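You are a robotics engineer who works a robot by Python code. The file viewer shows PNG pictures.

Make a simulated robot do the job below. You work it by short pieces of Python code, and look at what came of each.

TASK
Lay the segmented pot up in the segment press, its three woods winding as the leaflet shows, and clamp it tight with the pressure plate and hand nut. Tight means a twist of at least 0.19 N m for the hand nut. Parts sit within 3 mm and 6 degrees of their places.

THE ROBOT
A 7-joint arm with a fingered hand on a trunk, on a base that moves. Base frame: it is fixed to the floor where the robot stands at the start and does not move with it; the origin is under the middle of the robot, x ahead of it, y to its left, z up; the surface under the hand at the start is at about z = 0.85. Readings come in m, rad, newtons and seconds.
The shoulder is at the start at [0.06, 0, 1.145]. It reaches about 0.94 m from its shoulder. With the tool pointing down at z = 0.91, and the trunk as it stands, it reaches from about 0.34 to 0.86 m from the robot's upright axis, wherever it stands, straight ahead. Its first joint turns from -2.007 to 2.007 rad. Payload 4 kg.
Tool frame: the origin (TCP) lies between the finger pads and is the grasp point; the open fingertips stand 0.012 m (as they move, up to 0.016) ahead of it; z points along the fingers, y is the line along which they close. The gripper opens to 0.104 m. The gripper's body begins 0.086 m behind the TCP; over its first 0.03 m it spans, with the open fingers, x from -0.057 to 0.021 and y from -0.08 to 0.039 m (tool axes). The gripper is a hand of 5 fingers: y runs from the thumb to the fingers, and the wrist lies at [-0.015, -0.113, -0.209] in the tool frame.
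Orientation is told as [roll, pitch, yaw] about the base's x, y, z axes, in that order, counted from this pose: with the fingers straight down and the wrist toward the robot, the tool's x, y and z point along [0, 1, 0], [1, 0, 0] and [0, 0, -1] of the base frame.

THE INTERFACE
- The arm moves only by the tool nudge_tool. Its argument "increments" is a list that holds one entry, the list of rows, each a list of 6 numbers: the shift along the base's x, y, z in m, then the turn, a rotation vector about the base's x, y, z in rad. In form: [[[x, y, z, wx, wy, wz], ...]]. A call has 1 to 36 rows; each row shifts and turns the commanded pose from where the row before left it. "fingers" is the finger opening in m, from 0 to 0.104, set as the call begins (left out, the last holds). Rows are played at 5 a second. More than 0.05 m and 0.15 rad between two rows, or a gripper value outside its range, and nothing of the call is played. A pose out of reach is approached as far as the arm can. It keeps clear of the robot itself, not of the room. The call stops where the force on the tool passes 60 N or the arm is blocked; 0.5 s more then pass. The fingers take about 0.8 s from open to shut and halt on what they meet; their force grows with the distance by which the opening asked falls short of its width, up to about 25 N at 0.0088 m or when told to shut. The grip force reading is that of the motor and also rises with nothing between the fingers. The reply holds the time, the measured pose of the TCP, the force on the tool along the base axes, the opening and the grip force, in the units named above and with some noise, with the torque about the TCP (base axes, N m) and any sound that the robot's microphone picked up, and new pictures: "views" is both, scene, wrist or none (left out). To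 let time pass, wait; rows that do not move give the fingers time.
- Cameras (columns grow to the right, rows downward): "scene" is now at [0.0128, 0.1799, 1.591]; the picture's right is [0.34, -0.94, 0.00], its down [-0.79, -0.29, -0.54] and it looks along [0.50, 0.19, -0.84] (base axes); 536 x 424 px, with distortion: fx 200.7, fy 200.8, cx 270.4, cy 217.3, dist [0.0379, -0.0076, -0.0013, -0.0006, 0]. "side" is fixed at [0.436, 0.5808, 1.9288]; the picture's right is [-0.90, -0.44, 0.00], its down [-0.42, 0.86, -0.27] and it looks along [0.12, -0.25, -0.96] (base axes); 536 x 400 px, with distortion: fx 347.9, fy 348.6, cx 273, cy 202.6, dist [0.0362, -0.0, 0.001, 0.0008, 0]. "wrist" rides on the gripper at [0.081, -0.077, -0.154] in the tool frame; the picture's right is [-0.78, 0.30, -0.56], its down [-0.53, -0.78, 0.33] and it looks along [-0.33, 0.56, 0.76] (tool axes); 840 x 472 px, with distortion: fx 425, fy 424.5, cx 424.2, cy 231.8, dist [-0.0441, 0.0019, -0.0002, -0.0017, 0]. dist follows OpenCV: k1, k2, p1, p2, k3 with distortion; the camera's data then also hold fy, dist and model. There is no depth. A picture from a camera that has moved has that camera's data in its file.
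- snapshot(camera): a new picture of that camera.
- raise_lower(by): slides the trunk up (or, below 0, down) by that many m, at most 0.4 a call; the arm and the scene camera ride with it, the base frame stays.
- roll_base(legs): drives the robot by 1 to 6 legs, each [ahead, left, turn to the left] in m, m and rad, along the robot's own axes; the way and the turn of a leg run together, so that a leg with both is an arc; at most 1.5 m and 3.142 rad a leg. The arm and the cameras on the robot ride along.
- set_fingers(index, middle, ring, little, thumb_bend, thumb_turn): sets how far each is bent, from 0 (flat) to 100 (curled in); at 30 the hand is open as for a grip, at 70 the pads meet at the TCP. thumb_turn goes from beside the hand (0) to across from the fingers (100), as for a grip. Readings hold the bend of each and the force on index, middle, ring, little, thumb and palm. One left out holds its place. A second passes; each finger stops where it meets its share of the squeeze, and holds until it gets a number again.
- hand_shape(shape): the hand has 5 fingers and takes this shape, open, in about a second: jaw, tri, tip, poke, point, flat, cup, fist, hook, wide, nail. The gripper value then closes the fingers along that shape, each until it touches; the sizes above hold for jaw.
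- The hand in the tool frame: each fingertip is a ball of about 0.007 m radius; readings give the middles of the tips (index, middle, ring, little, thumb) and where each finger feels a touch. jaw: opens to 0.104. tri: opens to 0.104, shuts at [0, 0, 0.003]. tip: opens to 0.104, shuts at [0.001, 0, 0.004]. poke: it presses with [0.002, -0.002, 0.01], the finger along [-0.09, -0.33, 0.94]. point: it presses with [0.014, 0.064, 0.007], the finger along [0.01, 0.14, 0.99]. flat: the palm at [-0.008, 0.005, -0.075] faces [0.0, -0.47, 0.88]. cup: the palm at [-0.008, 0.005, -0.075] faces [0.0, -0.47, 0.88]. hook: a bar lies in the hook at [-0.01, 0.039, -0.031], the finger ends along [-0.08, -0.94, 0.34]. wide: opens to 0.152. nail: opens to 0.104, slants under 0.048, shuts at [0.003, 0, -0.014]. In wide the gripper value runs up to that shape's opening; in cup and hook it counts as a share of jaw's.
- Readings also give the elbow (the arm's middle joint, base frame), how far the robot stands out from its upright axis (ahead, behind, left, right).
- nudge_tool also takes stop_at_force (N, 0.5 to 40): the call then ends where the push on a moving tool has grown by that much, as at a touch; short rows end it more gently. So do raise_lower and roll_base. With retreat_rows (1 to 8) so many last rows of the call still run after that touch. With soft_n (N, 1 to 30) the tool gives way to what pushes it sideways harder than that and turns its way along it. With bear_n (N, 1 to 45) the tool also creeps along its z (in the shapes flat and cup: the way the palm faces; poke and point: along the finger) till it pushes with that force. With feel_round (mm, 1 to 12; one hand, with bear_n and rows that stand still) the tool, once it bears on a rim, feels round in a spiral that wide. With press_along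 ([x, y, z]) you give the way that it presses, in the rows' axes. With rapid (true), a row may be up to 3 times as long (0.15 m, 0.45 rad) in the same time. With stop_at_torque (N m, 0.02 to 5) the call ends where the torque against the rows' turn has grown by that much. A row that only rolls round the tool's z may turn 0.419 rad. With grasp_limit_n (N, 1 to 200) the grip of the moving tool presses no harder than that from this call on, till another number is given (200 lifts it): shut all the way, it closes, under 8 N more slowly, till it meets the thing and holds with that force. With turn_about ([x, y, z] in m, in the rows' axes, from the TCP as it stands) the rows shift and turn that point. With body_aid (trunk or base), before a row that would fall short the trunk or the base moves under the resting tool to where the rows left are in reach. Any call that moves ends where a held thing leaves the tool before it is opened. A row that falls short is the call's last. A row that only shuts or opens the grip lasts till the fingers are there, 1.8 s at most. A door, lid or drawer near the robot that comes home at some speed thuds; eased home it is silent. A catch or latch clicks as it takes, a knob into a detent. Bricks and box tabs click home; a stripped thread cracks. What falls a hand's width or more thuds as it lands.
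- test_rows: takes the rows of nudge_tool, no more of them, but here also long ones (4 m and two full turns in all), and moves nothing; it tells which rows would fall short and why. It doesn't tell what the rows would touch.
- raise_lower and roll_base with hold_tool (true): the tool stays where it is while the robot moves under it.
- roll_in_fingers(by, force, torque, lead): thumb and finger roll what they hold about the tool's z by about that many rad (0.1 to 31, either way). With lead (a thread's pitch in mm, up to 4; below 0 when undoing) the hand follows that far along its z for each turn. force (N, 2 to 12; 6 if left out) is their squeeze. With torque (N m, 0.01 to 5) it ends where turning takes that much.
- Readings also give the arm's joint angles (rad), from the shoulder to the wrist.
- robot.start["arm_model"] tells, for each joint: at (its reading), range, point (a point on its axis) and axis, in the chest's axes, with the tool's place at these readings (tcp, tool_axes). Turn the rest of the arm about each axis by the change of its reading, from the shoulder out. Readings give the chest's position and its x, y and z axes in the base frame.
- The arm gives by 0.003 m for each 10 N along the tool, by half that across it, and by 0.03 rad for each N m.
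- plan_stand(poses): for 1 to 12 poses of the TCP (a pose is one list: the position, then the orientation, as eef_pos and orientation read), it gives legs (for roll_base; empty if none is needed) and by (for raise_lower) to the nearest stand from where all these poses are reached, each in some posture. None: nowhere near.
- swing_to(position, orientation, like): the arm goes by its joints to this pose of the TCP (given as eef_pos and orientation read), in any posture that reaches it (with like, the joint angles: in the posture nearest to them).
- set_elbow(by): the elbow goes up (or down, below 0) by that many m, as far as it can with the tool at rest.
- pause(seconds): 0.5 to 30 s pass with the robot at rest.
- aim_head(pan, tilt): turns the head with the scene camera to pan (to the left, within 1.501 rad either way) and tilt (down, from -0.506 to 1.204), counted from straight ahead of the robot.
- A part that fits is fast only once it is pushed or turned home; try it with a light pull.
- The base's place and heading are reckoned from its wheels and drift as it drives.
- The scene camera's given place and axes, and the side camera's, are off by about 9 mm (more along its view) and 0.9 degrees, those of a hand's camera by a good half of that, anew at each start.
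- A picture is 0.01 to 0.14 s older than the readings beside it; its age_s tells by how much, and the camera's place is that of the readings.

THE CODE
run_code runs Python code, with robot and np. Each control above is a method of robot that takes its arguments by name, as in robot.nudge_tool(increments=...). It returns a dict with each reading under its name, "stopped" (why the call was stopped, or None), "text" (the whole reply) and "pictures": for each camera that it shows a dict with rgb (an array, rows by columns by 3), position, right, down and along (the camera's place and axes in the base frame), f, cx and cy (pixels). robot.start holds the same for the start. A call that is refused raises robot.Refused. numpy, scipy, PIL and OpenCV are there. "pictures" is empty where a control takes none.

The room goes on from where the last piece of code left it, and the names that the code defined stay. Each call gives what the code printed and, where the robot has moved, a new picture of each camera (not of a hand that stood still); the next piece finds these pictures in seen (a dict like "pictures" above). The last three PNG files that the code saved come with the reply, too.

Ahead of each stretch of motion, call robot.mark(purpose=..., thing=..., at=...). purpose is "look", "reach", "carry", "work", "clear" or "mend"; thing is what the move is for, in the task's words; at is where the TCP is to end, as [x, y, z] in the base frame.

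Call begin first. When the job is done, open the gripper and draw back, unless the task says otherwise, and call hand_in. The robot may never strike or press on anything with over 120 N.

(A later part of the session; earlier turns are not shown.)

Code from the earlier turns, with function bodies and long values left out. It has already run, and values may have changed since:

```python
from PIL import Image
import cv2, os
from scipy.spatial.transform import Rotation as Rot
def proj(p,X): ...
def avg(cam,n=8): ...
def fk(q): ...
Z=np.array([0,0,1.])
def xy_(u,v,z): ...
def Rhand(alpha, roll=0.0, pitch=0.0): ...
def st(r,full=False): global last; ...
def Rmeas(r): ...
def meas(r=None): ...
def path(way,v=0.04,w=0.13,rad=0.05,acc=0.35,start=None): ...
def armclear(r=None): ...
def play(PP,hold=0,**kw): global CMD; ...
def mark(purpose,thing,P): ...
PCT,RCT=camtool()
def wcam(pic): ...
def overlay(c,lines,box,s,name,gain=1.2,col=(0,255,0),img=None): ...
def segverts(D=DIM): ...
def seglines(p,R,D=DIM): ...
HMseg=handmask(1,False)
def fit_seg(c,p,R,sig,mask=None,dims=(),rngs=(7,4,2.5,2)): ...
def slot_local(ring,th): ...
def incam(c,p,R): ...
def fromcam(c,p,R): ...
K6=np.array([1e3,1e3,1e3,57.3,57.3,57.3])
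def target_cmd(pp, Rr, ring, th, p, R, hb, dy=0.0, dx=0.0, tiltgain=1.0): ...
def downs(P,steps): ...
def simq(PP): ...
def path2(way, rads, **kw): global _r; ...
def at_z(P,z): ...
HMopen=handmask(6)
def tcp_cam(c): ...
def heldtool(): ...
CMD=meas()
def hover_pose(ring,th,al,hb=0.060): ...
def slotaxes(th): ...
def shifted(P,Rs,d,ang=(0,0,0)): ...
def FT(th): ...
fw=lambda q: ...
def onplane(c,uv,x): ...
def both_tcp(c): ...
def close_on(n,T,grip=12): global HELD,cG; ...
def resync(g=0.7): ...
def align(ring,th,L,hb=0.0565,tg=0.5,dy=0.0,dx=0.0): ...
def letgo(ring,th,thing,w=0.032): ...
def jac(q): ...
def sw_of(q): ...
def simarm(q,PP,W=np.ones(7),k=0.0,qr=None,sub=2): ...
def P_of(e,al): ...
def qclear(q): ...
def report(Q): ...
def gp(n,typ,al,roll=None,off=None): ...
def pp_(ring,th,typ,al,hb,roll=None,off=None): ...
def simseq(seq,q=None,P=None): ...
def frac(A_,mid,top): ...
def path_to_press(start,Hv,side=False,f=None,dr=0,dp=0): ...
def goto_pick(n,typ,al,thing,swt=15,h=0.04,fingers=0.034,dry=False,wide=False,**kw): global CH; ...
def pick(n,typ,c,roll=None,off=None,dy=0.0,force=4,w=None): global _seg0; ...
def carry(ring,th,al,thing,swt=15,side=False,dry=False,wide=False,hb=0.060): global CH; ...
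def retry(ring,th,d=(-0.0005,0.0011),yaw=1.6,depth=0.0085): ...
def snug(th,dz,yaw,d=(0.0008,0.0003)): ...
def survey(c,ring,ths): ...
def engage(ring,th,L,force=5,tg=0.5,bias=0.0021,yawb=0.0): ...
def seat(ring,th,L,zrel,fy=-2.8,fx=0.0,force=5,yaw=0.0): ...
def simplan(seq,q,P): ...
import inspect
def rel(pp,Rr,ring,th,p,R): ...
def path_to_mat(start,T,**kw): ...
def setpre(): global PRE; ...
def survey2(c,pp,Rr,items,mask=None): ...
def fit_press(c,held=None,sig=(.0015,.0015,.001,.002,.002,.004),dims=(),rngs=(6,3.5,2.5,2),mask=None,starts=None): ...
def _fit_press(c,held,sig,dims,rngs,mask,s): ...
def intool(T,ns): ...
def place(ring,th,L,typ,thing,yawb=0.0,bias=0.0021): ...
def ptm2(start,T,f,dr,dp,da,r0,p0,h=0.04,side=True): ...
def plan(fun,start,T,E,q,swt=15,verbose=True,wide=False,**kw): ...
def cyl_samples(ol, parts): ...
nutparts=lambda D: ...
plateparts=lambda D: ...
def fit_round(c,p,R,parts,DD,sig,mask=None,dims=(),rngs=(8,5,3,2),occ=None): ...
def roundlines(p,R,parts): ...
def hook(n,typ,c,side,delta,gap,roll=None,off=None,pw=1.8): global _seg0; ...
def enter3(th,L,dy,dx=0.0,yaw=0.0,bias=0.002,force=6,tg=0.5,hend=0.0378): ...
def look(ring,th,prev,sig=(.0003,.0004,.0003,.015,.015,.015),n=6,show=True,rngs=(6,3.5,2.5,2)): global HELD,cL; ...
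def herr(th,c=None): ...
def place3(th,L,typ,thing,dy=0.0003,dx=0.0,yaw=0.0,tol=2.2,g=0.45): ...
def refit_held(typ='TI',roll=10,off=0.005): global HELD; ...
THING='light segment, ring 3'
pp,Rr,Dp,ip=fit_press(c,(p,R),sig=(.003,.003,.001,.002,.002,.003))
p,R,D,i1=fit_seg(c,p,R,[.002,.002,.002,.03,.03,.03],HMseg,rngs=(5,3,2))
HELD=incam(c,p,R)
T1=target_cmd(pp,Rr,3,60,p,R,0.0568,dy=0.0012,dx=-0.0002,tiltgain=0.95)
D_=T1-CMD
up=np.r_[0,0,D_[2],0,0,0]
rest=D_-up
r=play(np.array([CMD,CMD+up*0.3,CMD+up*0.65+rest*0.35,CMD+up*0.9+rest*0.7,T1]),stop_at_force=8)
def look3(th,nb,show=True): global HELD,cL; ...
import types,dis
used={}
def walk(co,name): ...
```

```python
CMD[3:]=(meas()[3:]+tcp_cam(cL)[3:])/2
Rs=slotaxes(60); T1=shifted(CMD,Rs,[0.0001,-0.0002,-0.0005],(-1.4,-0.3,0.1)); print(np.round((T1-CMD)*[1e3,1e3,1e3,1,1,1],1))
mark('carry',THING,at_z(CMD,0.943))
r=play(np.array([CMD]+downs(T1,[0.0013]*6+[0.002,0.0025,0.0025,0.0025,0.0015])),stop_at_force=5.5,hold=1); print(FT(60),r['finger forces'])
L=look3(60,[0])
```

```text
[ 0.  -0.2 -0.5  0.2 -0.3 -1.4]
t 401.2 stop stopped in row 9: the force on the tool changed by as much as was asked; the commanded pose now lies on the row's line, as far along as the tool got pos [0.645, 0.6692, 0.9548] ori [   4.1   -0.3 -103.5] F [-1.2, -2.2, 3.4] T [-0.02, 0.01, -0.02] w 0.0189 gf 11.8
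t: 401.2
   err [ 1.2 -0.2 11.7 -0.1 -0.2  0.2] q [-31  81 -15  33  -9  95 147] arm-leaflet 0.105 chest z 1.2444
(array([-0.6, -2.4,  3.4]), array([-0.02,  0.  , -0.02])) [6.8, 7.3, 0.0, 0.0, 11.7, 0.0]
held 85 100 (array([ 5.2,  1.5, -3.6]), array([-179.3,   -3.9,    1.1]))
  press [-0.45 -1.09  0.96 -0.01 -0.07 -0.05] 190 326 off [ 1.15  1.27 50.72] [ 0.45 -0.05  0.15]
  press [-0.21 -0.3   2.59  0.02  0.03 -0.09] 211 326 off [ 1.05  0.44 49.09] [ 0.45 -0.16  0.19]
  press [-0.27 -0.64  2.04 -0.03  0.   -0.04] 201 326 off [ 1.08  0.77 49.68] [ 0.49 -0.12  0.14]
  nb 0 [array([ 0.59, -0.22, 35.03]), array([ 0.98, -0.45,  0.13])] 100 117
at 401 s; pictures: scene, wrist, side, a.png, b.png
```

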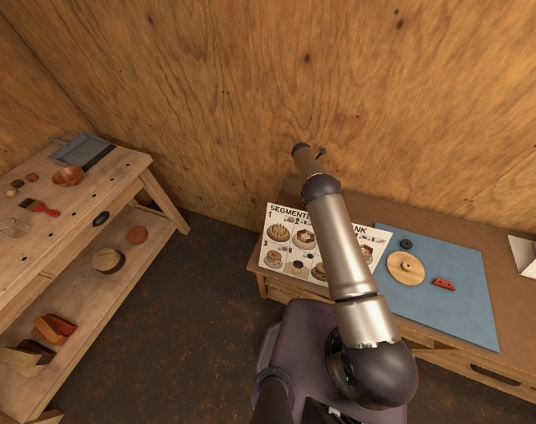

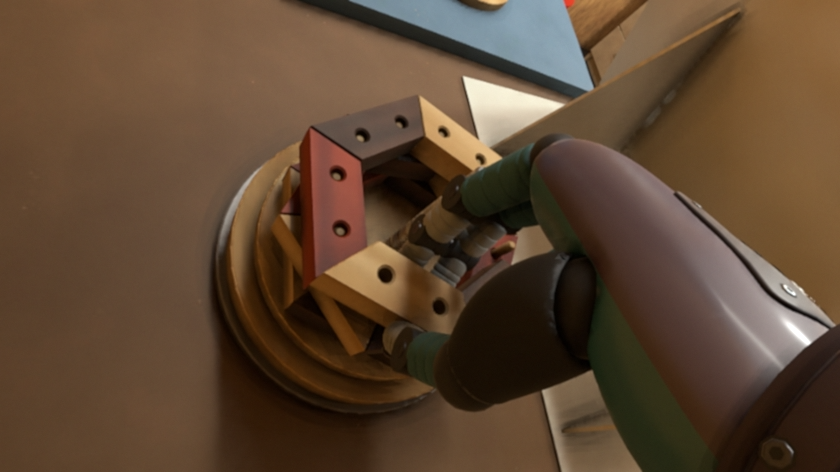

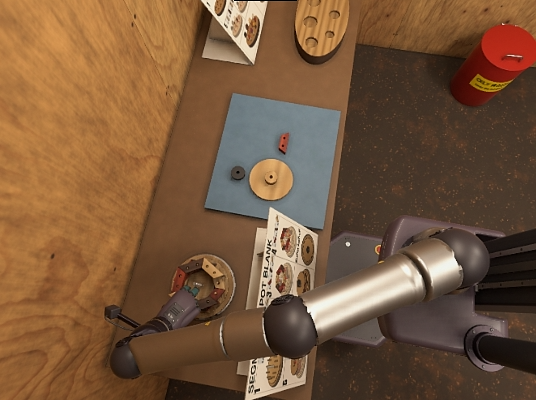

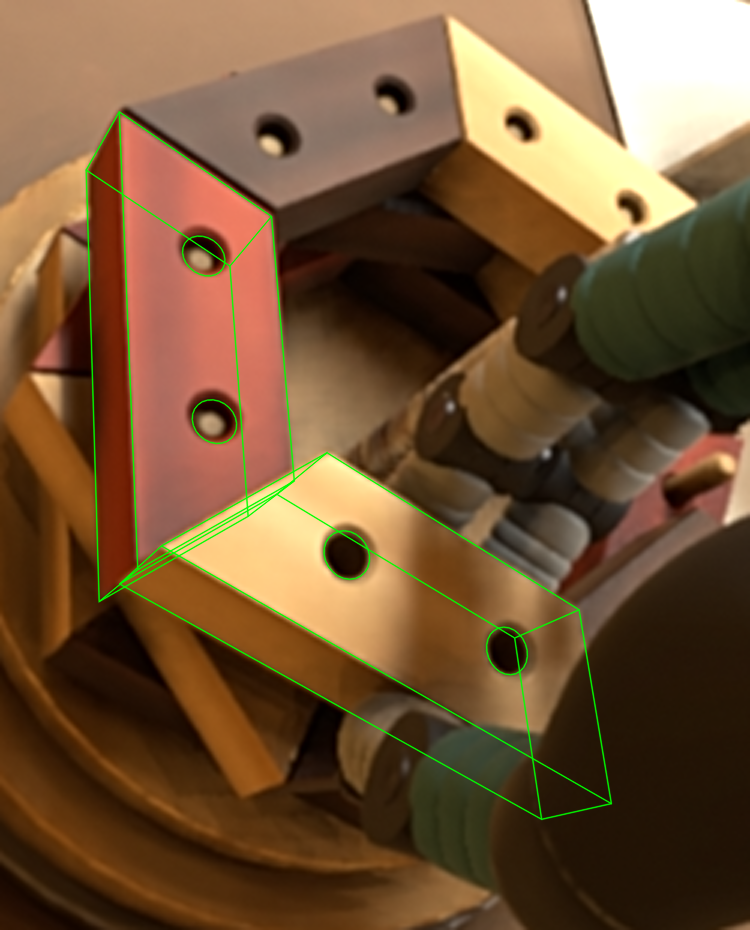

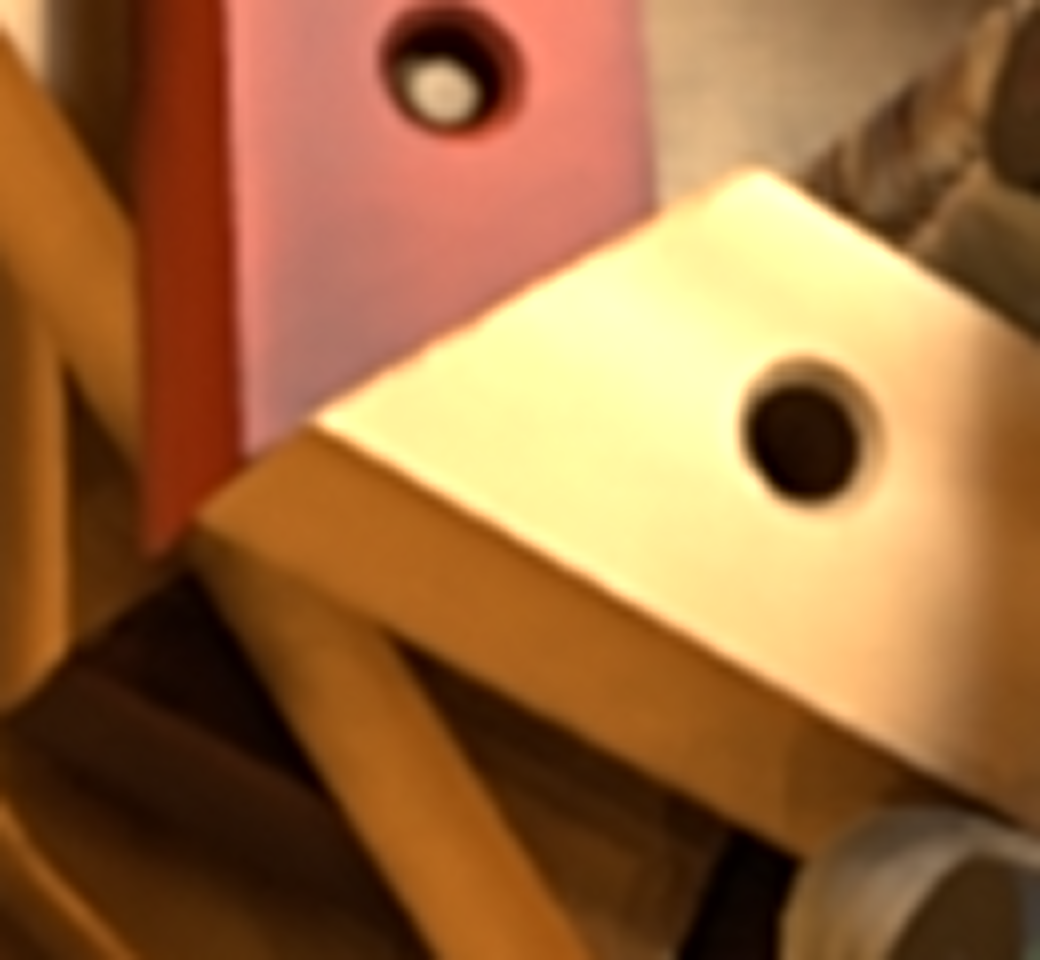

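```python
print(last['touch'])
Rs=slotaxes(60); T1=shifted(CMD,Rs,[-0.0005,-0.0008,-0.0005]); 
r=play(np.array([CMD]+downs(T1,[0.001,0.0012,0.0015,0.002,0.0025,0.0025,0.0015])),stop_at_force=5,hold=1); print(FT(60),r['finger forces'],r['touch'])
L=look3(60,[0])
```

```text
[[0.0107, 0.0123, 0.0041], [-0.0086, 0.0114, 0.0048], None, None, [0.0008, -0.0123, 0.0036]]
t 402.9 stop stopped in row 6: the force on the tool changed by as much as was asked; the commanded pose now lies on the row's line, as far along as the tool got pos [0.6451, 0.6686, 0.9538] ori [   4.    -0.3 -103.5] F [-2.9, -0.7, 1.9] T [-0.02, 0.02, -0.01] w 0.019 gf 12.3
t: 402.9
   err [ 0.8  0.  11.7 -0.   0.1  0. ] q [-31  81 -15  34  -9  95 147] arm-leaflet 0.103 chest z 1.2444
(array([-2.6, -1.4,  1.9]), array([-0.02,  0.01, -0.01])) [6.9, 6.9, 0.0, 0.0, 12.1, 0.0] [[0.0103, 0.0125, 0.0035], [-0.0088, 0.0124, 0.0041], None, None, [0.0017, -0.0134, 0.0031]]
held 88 100 (array([ 5.2,  1.5, -3.7]), array([-179.3,   -4.3,    1.4]))
  press [-0.78 -0.8   1.03  0.   -0.08 -0.06] 178 324 off [ 0.4   0.51 49.94] [ 0.49  0.42 -0.19]
  press [-0.45 -0.02  2.99 -0.01  0.07 -0.05] 213 320 off [ 0.26 -0.34 48.03] [ 0.54  0.28 -0.2 ]
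  press [-0.5  -0.39  2.34 -0.03  0.02  0.01] 214 325 off [ 0.28  0.03 48.68] [ 0.55  0.33 -0.27]
  nb 0 [array([ 0.72, -0.27, 34.95]), array([ 0.94, -0.55,  0.04])] 99 118
at 403 s; pictures: scene, wrist, side, a.png, b.png
```

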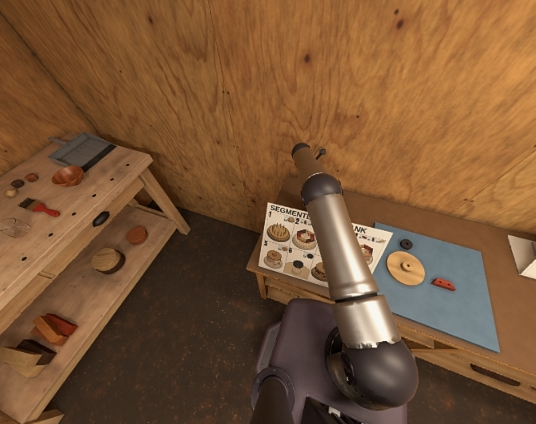

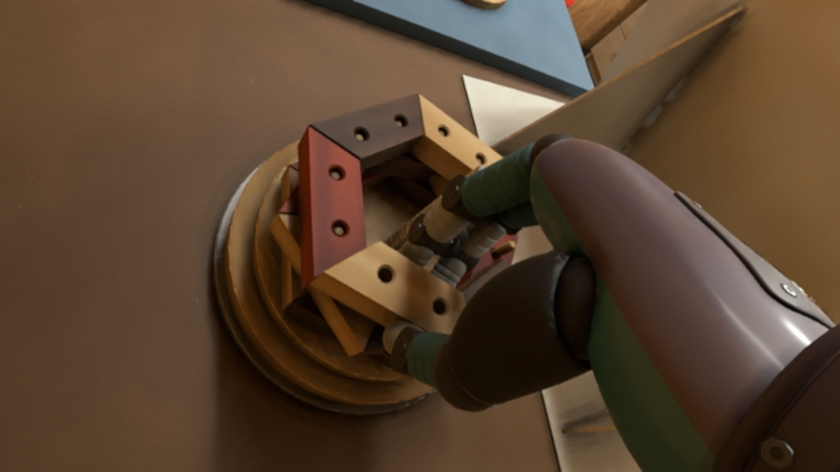

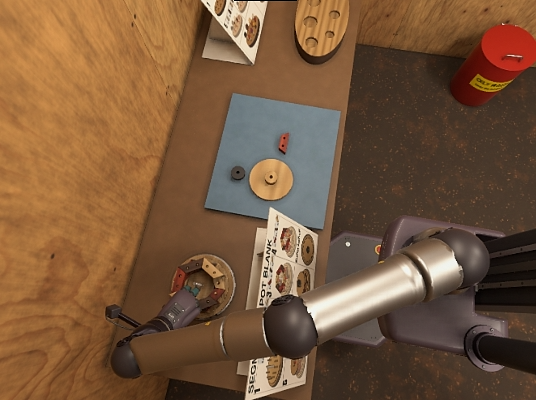

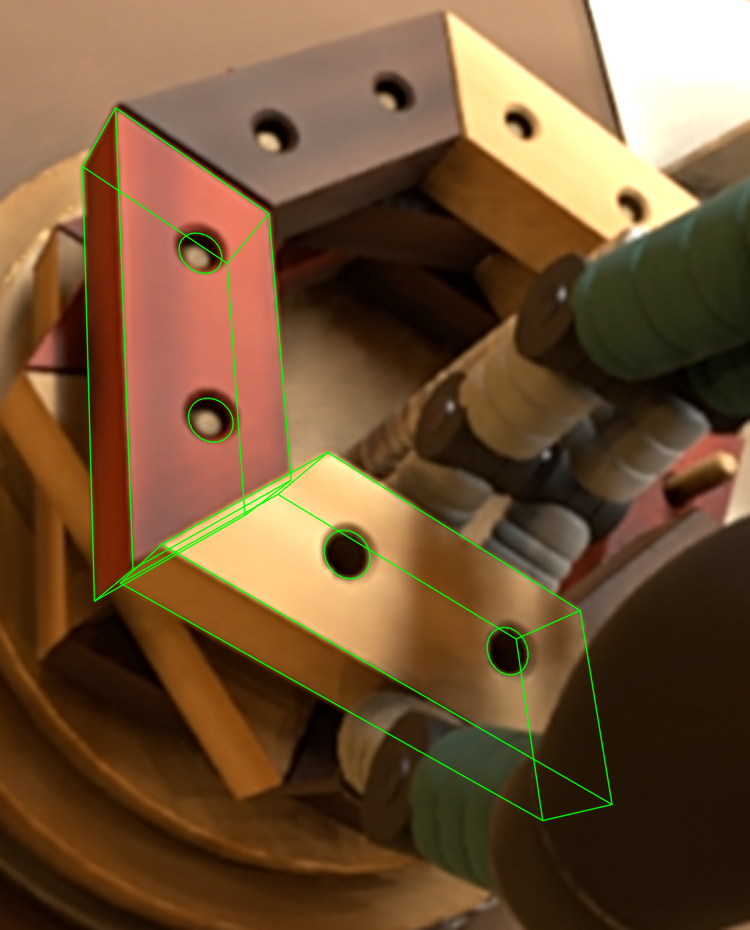

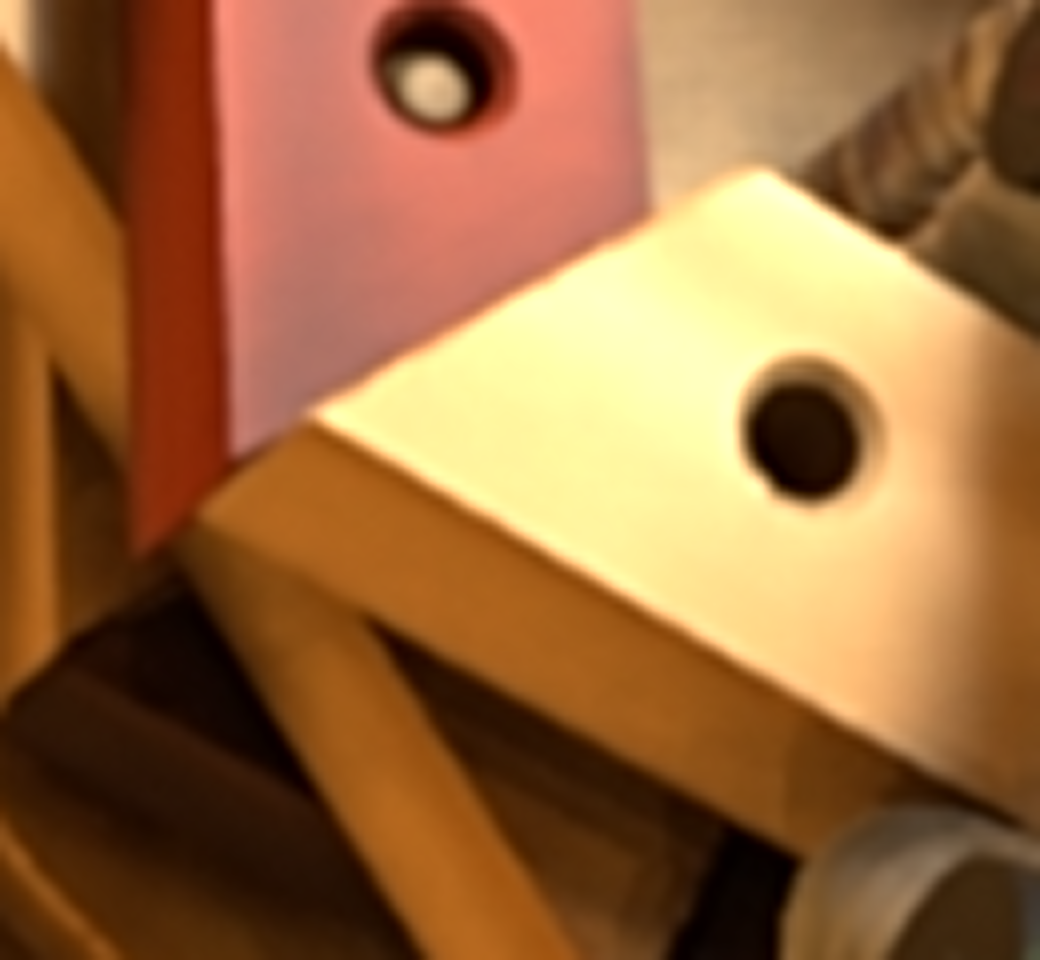

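```python
Rs=slotaxes(60); T1=shifted(CMD,Rs,[-0.0013,-0.0004,0.0]); 
r=play(np.array([CMD]+downs(T1,[0.001,0.0012,0.0015,0.002,0.0025,0.002,0.0015])),stop_at_force=6,hold=1); print(FT(60),r['finger forces'],r['touch'])
L=look3(60,[0])
```

```text
t 404.9 stop None pos [0.6428, 0.668, 0.9426] ori [   4.1   -0.2 -103.5] F [-0.7, -1.8, 0.4] T [-0.03, -0.02, -0.03] w 0.019 gf 12.2
   err [-0.9 -0.5  0.5 -0.  -0.1  0.1] q [-31  82 -15  34  -9  94 147] arm-leaflet 0.096 chest z 1.2445
(array([-0.2, -1.9,  0.4]), array([-0.02, -0.03, -0.03])) [6.6, 6.3, 0.0, 0.1, 11.0, 0.1] [[0.0099, 0.0119, 0.0035], [-0.0094, 0.0117, 0.0039], None, None, [0.0013, -0.0128, 0.0031]]
held 89 100 (array([ 5.2,  1.7, -3.5]), array([-179. ,   -3.1,    1.4]))
  press [-0.84 -1.43  1.2  -0.01 -0.13 -0.1 ] 177 331 off [-0.23 -0.13 37.97] [ 0.77 -0.9  -0.15]
  press [-0.56 -0.24  3.46  0.02 -0.03  0.03] 227 330 off [-0.07 -1.36 35.71] [ 0.76 -1.01 -0.28]
  press [-0.62 -0.85  2.48 -0.05 -0.03 -0.08] 205 333 off [-0.27 -0.74 36.75] [ 0.83 -0.99 -0.17]
  nb 0 [array([ 0.84, -0.3 , 34.75]), array([ 1.06, -0.36, -0.02])] 104 119
at 405 s; pictures: scene, wrist, side, a.png, b.png
```

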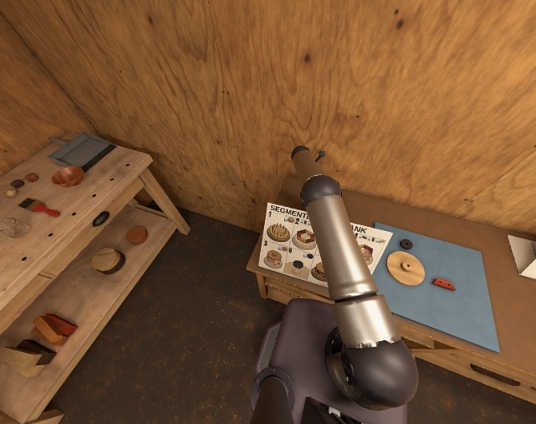

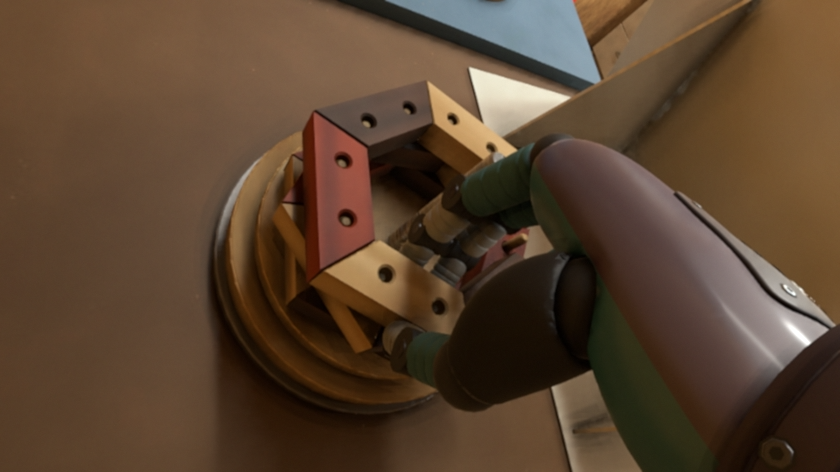

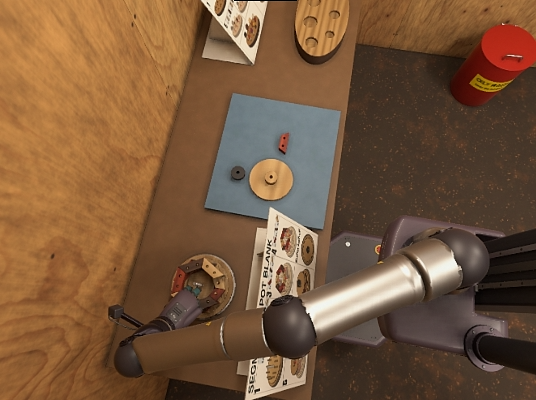

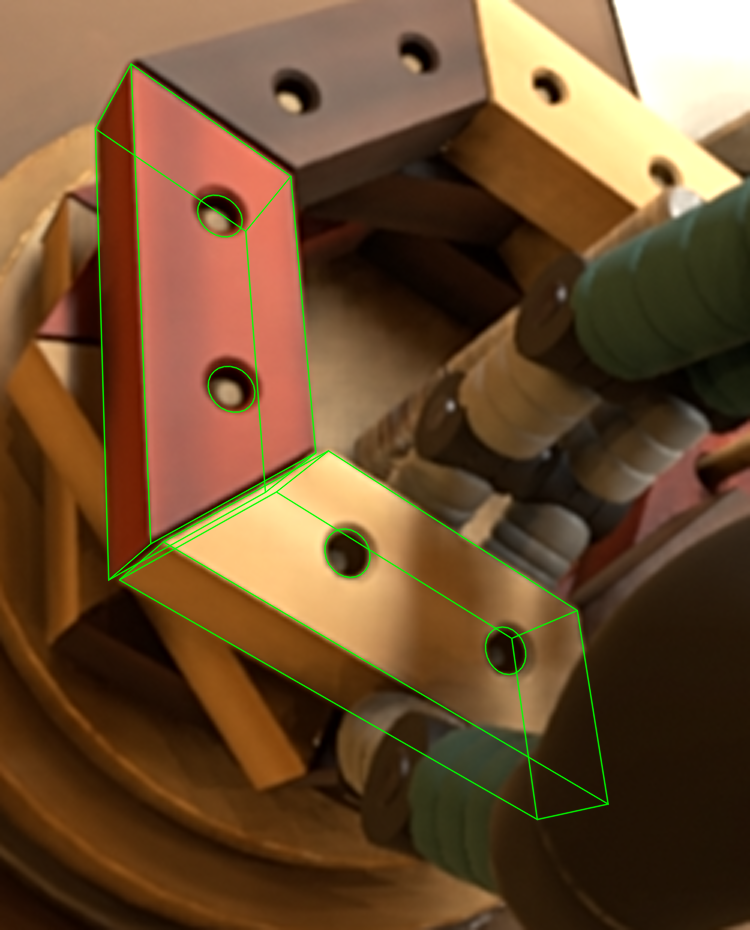

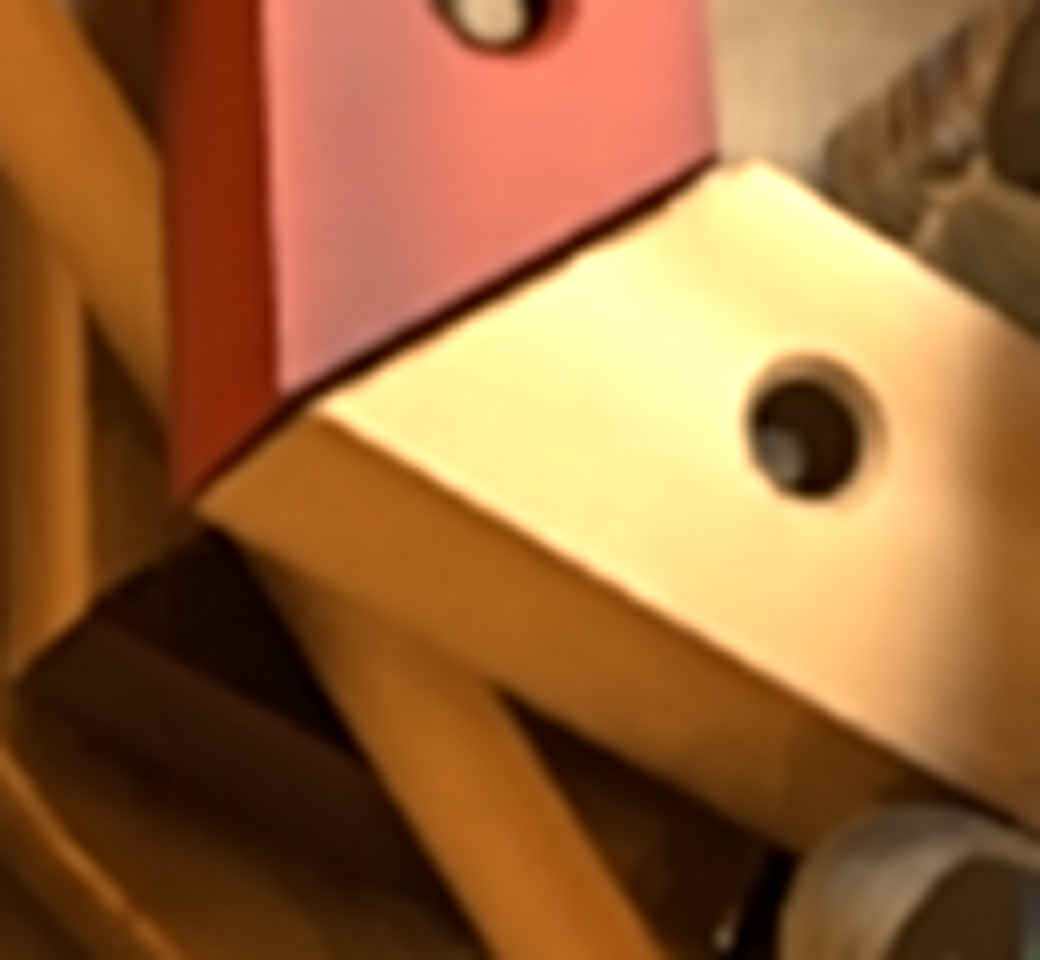

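```python
letgo(3,60,THING,0.031); setpre()
resync(); CH=np.array(last['chest position']); HELD0=HELD
for roll,off in ((10,0.005),(4,0.009),(0,0.012),(-5,0.015)):
  for swt in (15,35):
    T2=gp('R4','TI',-1,roll=roll,off=off); b3=plan(path_to_mat,CMD,T2,T2,np.array(last['joint angles']),swt,h=0.04)
    Rt=Rot.from_euler('xyz',[180,-roll,180],degrees=True).as_matrix(); HELD=(RCT.T@(np.array([-off,0.0,-0.003])-PCT),RCT.T@Rt)
    Hv2=hover_pose(3,180,0,0.063); E2=at_z(Hv2,Hv2[2]-0.026); b4=plan(path_to_press,T2,Hv2,E2,b3[2][-1],swt); print(roll,swt)
HELD=HELD0
```

```text
t 406.6 stop None pos [0.6434, 0.6687, 0.9409] ori [   4.1   -0.2 -103.4] F [0.5, 0.3, -0.1] T [0.0, -0.03, 0.02] w 0.0318 gf 0.0
   err [-0.3  0.2 -1.2  0.1 -0.1  0.1] q [-31  82 -15  34  -9  94 147] arm-leaflet 0.095 chest z 1.2445
    [0.0, 0.0, 0.1, 0.1, 0.1, 0.0] [ 0.  -0.6  0. ]
seat [-0.2  -0.01  0.72] [ 0.14 -0.17 -0.19] 37 / 43
pre [0. 0. 0. 0. 0. 0.]
plan (None, 0, 0) 23 sw   21 wrist [  6  90 136] | clear  96 (end 161) | margin  12 (j6) | min j6  89 | max dq  4
plan (0.9, 0, 0) 22 sw    9 wrist [ 22  91 178] | clear  78 (end 110) | margin  -7 (j7) | min j6  89 | max dq  6
10 15
plan (None, 0, 0) 23 sw   21 wrist [  6  90 136] | clear  96 (end 161) | margin  12 (j6) | min j6  89 | max dq  4
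plan (0.9, 0, 0) 22 sw    9 wrist [ 22  91 178] | clear  78 (end 110) | margin  -7 (j7) | min j6  89 | max dq  6
10 35
plan (None, 0, 0) 23 sw   23 wrist [  5  85 140] | clear  96 (end 154) | margin  15 (j6) | min j6  84 | max dq  4
plan (0.9, 0, 0) 22 sw   11 wrist [ 21  92 182] | clear  77 (end 110) | margin -10 (j7) | min j6  84 | max dq  5
4 15
plan (None, 0, 0) 23 sw   23 wrist [  5  85 140] | clear  96 (end 154) | margin  15 (j6) | min j6  84 | max dq  4
plan (0.9, 0, 0) 22 sw   11 wrist [ 21  92 182] | clear  77 (end 110) | margin -10 (j7) | min j6  84 | max dq  5
4 35
plan (None, 0, 0) 23 sw   24 wrist [  4  82 143] | clear  96 (end 147) | margin  16 (j6) | min j6  81 | max dq  4
plan (0.9, 0, 0) 22 sw   13 wrist [ 19  93 185] | clear  77 (end 110) | margin -13 (j7) | min j6  81 | max dq  5
0 15
plan (None, 0, 0) 23 sw   24 wrist [  4  82 143] | clear  96 (end 147) | margin  16 (j6) | min j6  81 | max dq  4
plan (0.9, 0, 0) 22 sw   13 wrist [ 19  93 185] | clear  77 (end 110) | margin -13 (j7) | min j6  81 | max dq  5
0 35
plan (None, 0, 0) 24 sw   26 wrist [  3  78 147] | clear  96 (end 138) | margin  16 (j6) | min j6  78 | max dq  4
plan (0.9, 0, 0) 22 sw   15 wrist [ 18  94 188] | clear  77 (end 111) | margin -16 (j7) | min j6  78 | max dq  5
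-5 15
plan (None, 0, 0) 24 sw   26 wrist [  3  78 147] | clear  96 (end 138) | margin  16 (j6) | min j6  78 | max dq  4
plan (0.9, 0, 0) 22 sw   15 wrist [ 18  94 188] | clear  77 (end 111) | margin -16 (j7) | min j6  78 | max dq  5
-5 35
at 407 s; pictures: scene, wrist, side, a.png
```

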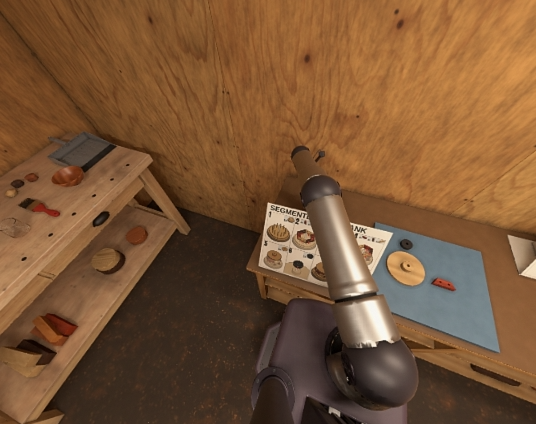

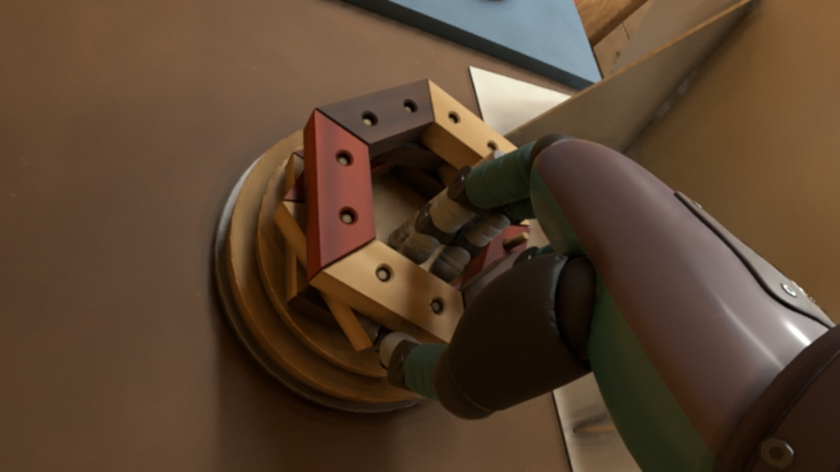

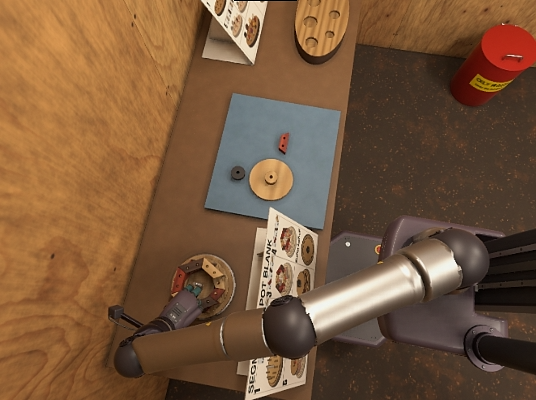

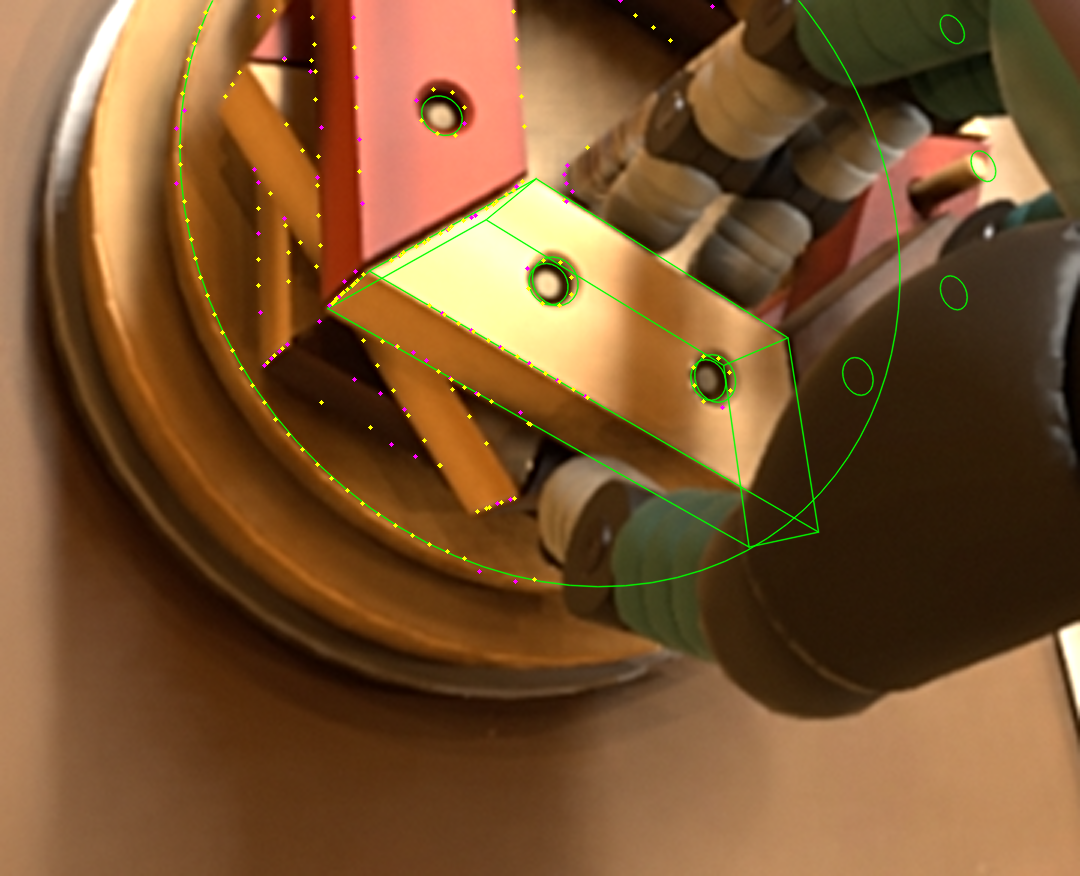

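```python
for roll in (10,15):
    Hq=np.array([0.5873,0.5965,0.945,0,roll,0.]); q=b4[2][-1].copy()
    # walk along the self-motion
    q=simarm(q,np.array([E2,Hq,Hq]),sub=6)[-1]
    for sgn in (1,-1):
        qq=q.copy(); out=[]
        for k in range(60):
            p,R,pts,ax=fk(qq); J=np.vstack([np.cross(ax,p-pts).T,np.array(ax).T]); n=np.linalg.svd(J)[2][-1]; n*=np.sign(n[2])*sgn
            qq=simarm(qq+n*0.03,np.array([Hq,Hq]),sub=2)[-1]
            if k%8==0: out.append((round(sw_of(qq)),np.round(np.degrees(qq)).astype(int).tolist(),round(qclear(qq)*1e3)))
        print(roll,sgn); [print('  ',o) for o in out]
```

```text
10 1
   (9, [-14, 71, -9, 55, 22, 91, 178], 108)
   (0, [-10, 71, 0, 55, 14, 90, 182], 108)
   (-9, [-5, 71, 10, 55, 6, 89, 186], 108)
   (-18, [-1, 72, 19, 55, -2, 89, 191], 108)
   (-27, [3, 74, 28, 55, -10, 90, 195], 108)
   (-37, [7, 76, 37, 55, -19, 91, 199], 108)
   (-46, [10, 79, 47, 55, -27, 92, 203], 108)
   (-56, [13, 83, 56, 55, -35, 95, 207], 102)
10 -1
   (11, [-15, 71, -12, 55, 24, 92, 177], 108)
   (20, [-20, 73, -21, 55, 32, 94, 174], 108)
   (29, [-24, 74, -30, 55, 40, 96, 170], 108)
   (39, [-27, 77, -40, 55, 48, 99, 167], 108)
   (48, [-31, 80, -49, 55, 56, 103, 164], 103)
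   (58, [-33, 84, -58, 55, 64, 106, 162], 91)
   (68, [-35, 88, -67, 55, 72, 111, 160], 75)
   (78, [-37, 92, -76, 55, 80, 115, 159], 59)
15 1
   (7, [-12, 71, -7, 56, 23, 91, 175], 108)
   (-2, [-7, 71, 2, 56, 15, 89, 178], 108)
   (-11, [-3, 71, 11, 56, 7, 89, 183], 108)
   (-20, [1, 72, 21, 56, -1, 88, 187], 108)
   (-29, [5, 74, 30, 56, -9, 89, 191], 108)
   (-38, [9, 77, 39, 56, -17, 90, 195], 108)
   (-48, [12, 80, 48, 56, -25, 91, 199], 108)
   (-57, [15, 83, 57, 56, -34, 93, 203], 97)
15 -1
   (9, [-13, 71, -10, 56, 25, 91, 174], 108)
   (18, [-17, 72, -19, 56, 33, 93, 170], 108)
   (28, [-21, 74, -29, 56, 41, 96, 166], 108)
   (37, [-25, 76, -38, 56, 49, 99, 163], 108)
   (47, [-29, 79, -47, 56, 57, 103, 160], 105)
   (56, [-31, 83, -56, 56, 65, 107, 158], 93)
   (66, [-34, 87, -65, 56, 73, 111, 156], 78)
   (76, [-35, 91, -74, 56, 81, 115, 155], 61)
at 407 s; pictures: none, as the robot has not moved
```

```python
THING='red segment, ring 3'
c=goto_pick('R4','TI',-1,THING,fingers=0.034,roll=14,off=0.003)
if c is not None:
    cPl4=c
    ok=pick('R4','TI',c,roll=14,off=0.003); print(ok)
```

```text
plan (None, 0, 0) 23 sw   20 wrist [  6  94 134] | clear  96 (end 165) | margin  10 (j6) | min j6  93 | max dq  4
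every row is in reach
t 412.2 stop None pos [0.6186, 0.0949, 0.9229] ori [ -14.2   -0.1 -165.2] F [-0.2, 0.3, 0.5] T [0.01, -0.01, 0.01] w 0.0342 gf 0.1
   err [-0.1  0.  -0.6 -0.1  0.2 -0.1] q [ 31  79 -21  44   6  95 133] arm-leaflet 0.182 chest z 1.2428
    swivel 22
R4 moved [-2.2 -2.2  0.2] 77 / 94 OK
t 414.5 stop None pos [0.6155, 0.0958, 0.8849] ori [ -14.3   -0.2 -164.7] F [1.0, 0.2, -0.2] T [-0.03, -0.03, -0.02] w 0.0342 gf 0.0
   err [-0.6 -0.8  0.1  0.2  0.3 -0.2] q [ 31  83 -21  43   7  92 133] arm-leaflet 0.169 chest z 1.2428
    [0.0, 0.0, 0.0, 0.0, 0.0, 0.0]
R4 moved [-0.4  1.1  0.4] 52 / 64 OK
   off target [ 0.6  0.1 -1.8]
t 415.6 stop None pos [0.6156, 0.096, 0.8834] ori [ -14.3   -0.2 -164.7] F [-0.1, 1.0, 0.5] T [0.03, 0.03, -0.01] w 0.0227 gf 12.0
   err [-0.5 -0.6  0.4  0.2  0.3 -0.2] q [ 31  84 -21  42   7  92 133] arm-leaflet 0.169 chest z 1.2428
    [4.1, 4.6, 0.0, 0.0, 8.8, 0.0]
   in hand [-0.8 -0.4 -0.7 -0.5  0.2 -2.2] 83 / 96 (array([-2.5, -0.2, -3.1]), array([ 178.9,  -14.4, -178. ]))
True
at 416 s; pictures: scene, wrist, side, a.png
```

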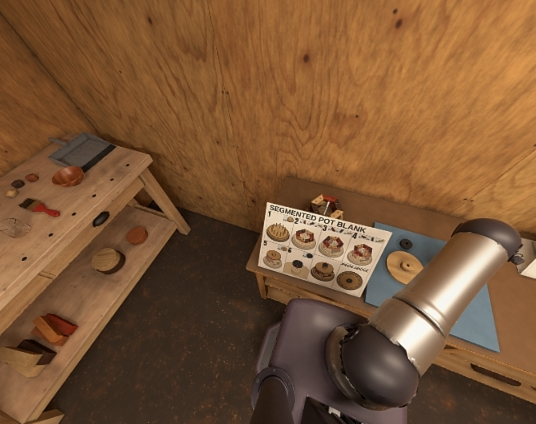

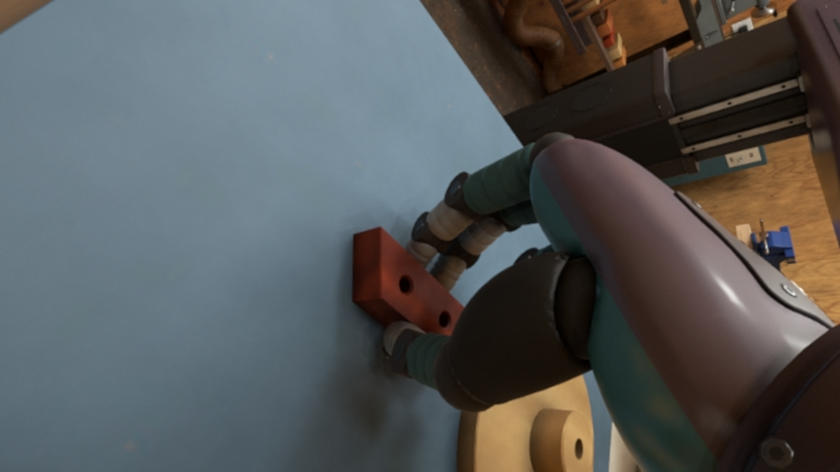

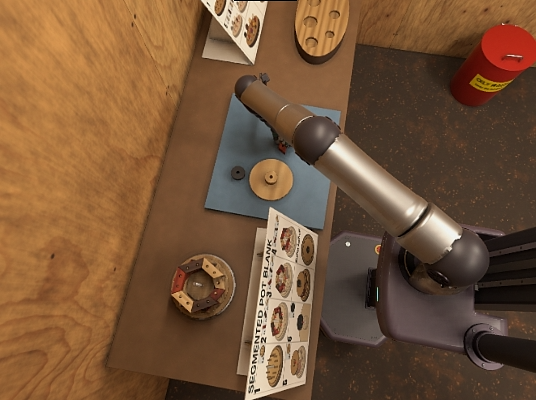

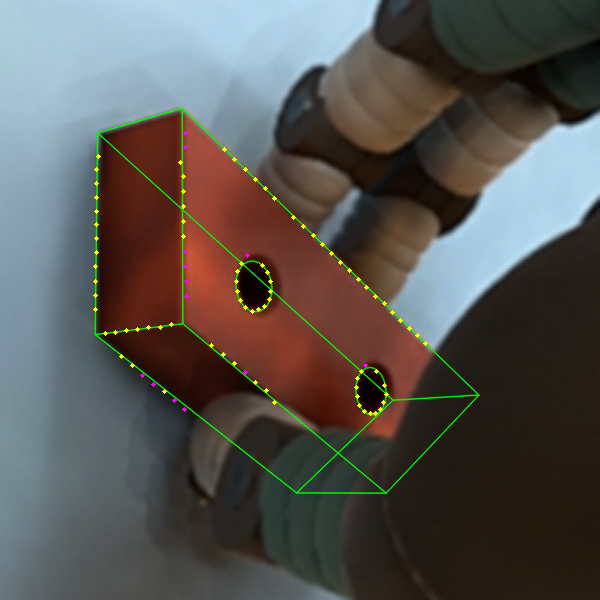

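```python
L=carry(3,180,0,THING,hb=0.064,swt=30)
if L is not None: L=look3(180,[240,120,300])
```

```text
plan (0.9, 0, 0) 22 sw    8 wrist [ 24  92 174] | clear  78 (end 112) | margin  -3 (j7) | min j6  92 | max dq  6
would fall short: row 11 (row 11: joint 6 at its end (1 is at the shoulder); short by 0.009 m and 0.017 rad; another posture of the arm reaches the last pose; with body_aid the robot looks for a place from which the rows are in reach)
fingertips at the last pose, as now bent (base frame): [[0.571, 0.586, 0.961], [0.567, 0.602, 0.965], [0.59, 0.611, 1.029], [0.588, 0.62, 1.037], [0.603, 0.605, 0.963]]
at 416 s; pictures: scene, wrist, side
```

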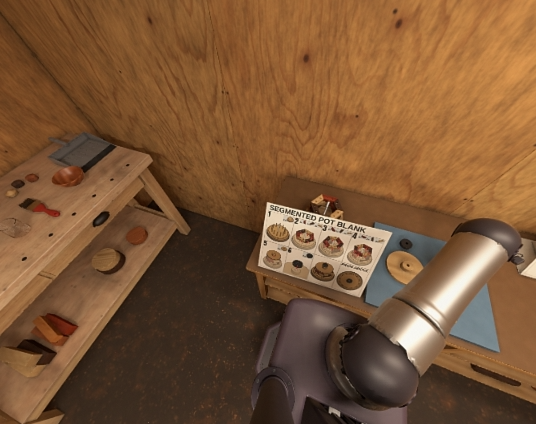

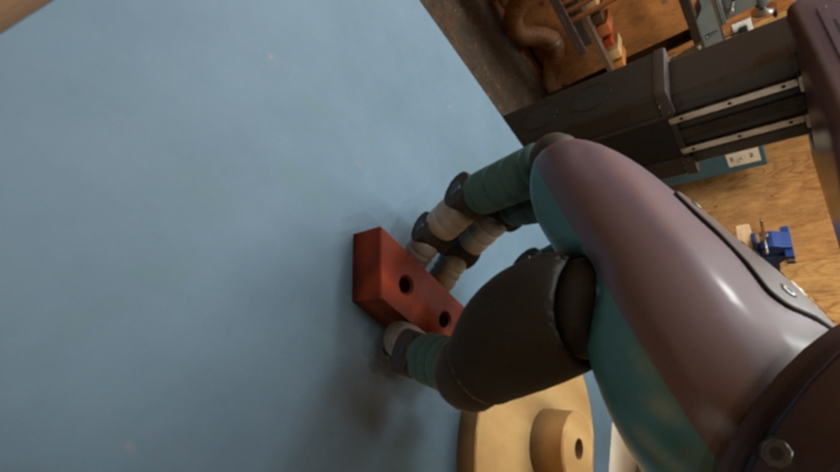

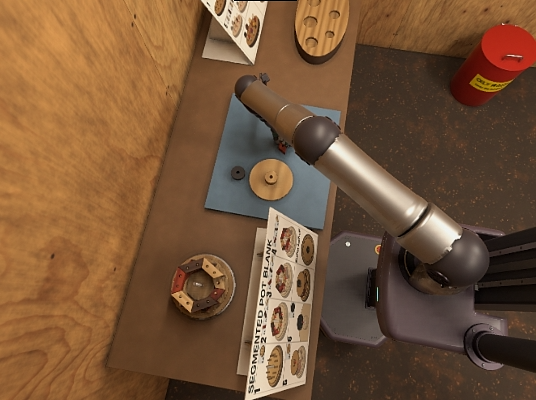

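```python
def ptp2(start,Hv,um,dr,dp,da=0):
    A_=at_z(start,start[2]+0.095); top=at_z(Hv,1.03); mid=(A_+top)/2; mid[:3]=xy_(um,0.14,1.03); mid[3:]+=[da,dr,dp]
    return path2([A_,mid,top,Hv],[(0.05,0.06),0.1,(0.05,0.025)],acc=0.25,start=start)
Hv=hover_pose(3,180,0,0.063); E=at_z(Hv,Hv[2]-0.026); q=np.array(last['joint angles']); res=[]
for um in (0.72,0.75):
  for dr,dp,da in ((0,0,0),(0,10,0),(0,-10,0),(-12,0,0),(0,0,20),(0,10,15),(0,-10,15)):
    PP=ptp2(CMD,Hv,um,dr,dp,da); Q=simarm(q,np.vstack([PP,path([E],v=0.015,start=PP[-1])[1:]]),sub=2)
    print((um,dr,dp,da),len(PP),report(Q),'maxj6',round(np.degrees(Q[:,5].max())),'minj4',round(np.degrees(Q[:,3].min())),simq(PP)[:70])
```

```text
(0.72, 0, 0, 0) 21 sw    8 wrist [ 24  92 174] | clear  62 (end 111) | margin  -3 (j7) | min j6  92 | max dq  4 maxj6 101 minj4 42 every row is in reach
(0.72, 0, 10, 0) 21 sw    7 wrist [ 23  92 174] | clear  55 (end 111) | margin  -3 (j7) | min j6  90 | max dq  4 maxj6 98 minj4 42 every row is in reach
(0.72, 0, -10, 0) 21 sw    9 wrist [ 25  93 174] | clear  63 (end 111) | margin  -2 (j7) | min j6  92 | max dq  3 maxj6 112 minj4 42 every row is in reach
(0.72, -12, 0, 0) 21 sw    8 wrist [ 24  92 174] | clear  62 (end 111) | margin  -3 (j7) | min j6  92 | max dq  4 maxj6 99 minj4 42 every row is in reach
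(0.72, 0, 0, 20) 21 sw    9 wrist [ 24  92 174] | clear  64 (end 111) | margin  -2 (j7) | min j6  92 | max dq  5 maxj6 100 minj4 42 every row is in reach
(0.72, 0, 10, 15) 21 sw    8 wrist [ 23  92 174] | clear  57 (end 111) | margin  -3 (j7) | min j6  89 | max dq  5 maxj6 98 minj4 42 every row is in reach
(0.72, 0, -10, 15) 21 sw    9 wrist [ 25  93 174] | clear  66 (end 111) | margin  -2 (j7) | min j6  92 | max dq  4 maxj6 110 minj4 42 every row is in reach
(0.75, 0, 0, 0) 21 sw    8 wrist [ 24  92 174] | clear  75 (end 111) | margin  -3 (j7) | min j6  92 | max dq  4 maxj6 105 minj4 42 every row is in reach
(0.75, 0, 10, 0) 21 sw    7 wrist [ 23  92 174] | clear  75 (end 111) | margin  -3 (j7) | min j6  92 | max dq  4 maxj6 98 minj4 42 every row is in reach
(0.75, 0, -10, 0) 21 sw    9 wrist [ 24  92 174] | clear  75 (end 111) | margin  -2 (j7) | min j6  92 | max dq  5 maxj6 117 minj4 35 would fall short: row 10 (row 10: joint 6 at its end (1 is at the shou
(0.75, -12, 0, 0) 21 sw    8 wrist [ 24  92 174] | clear  75 (end 111) | margin  -3 (j7) | min j6  92 | max dq  4 maxj6 102 minj4 42 every row is in reach
(0.75, 0, 0, 20) 21 sw    9 wrist [ 24  92 174] | clear  75 (end 111) | margin  -2 (j7) | min j6  92 | max dq  5 maxj6 104 minj4 42 every row is in reach
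(0.75, 0, 10, 15) 21 sw    8 wrist [ 24  92 174] | clear  75 (end 111) | margin  -3 (j7) | min j6  92 | max dq  5 maxj6 98 minj4 42 every row is in reach
(0.75, 0, -10, 15) 21 sw    9 wrist [ 25  93 174] | clear  75 (end 111) | margin  -2 (j7) | min j6  92 | max dq  4 maxj6 115 minj4 37 every row is in reach
at 416 s; pictures: scene, wrist, side
```

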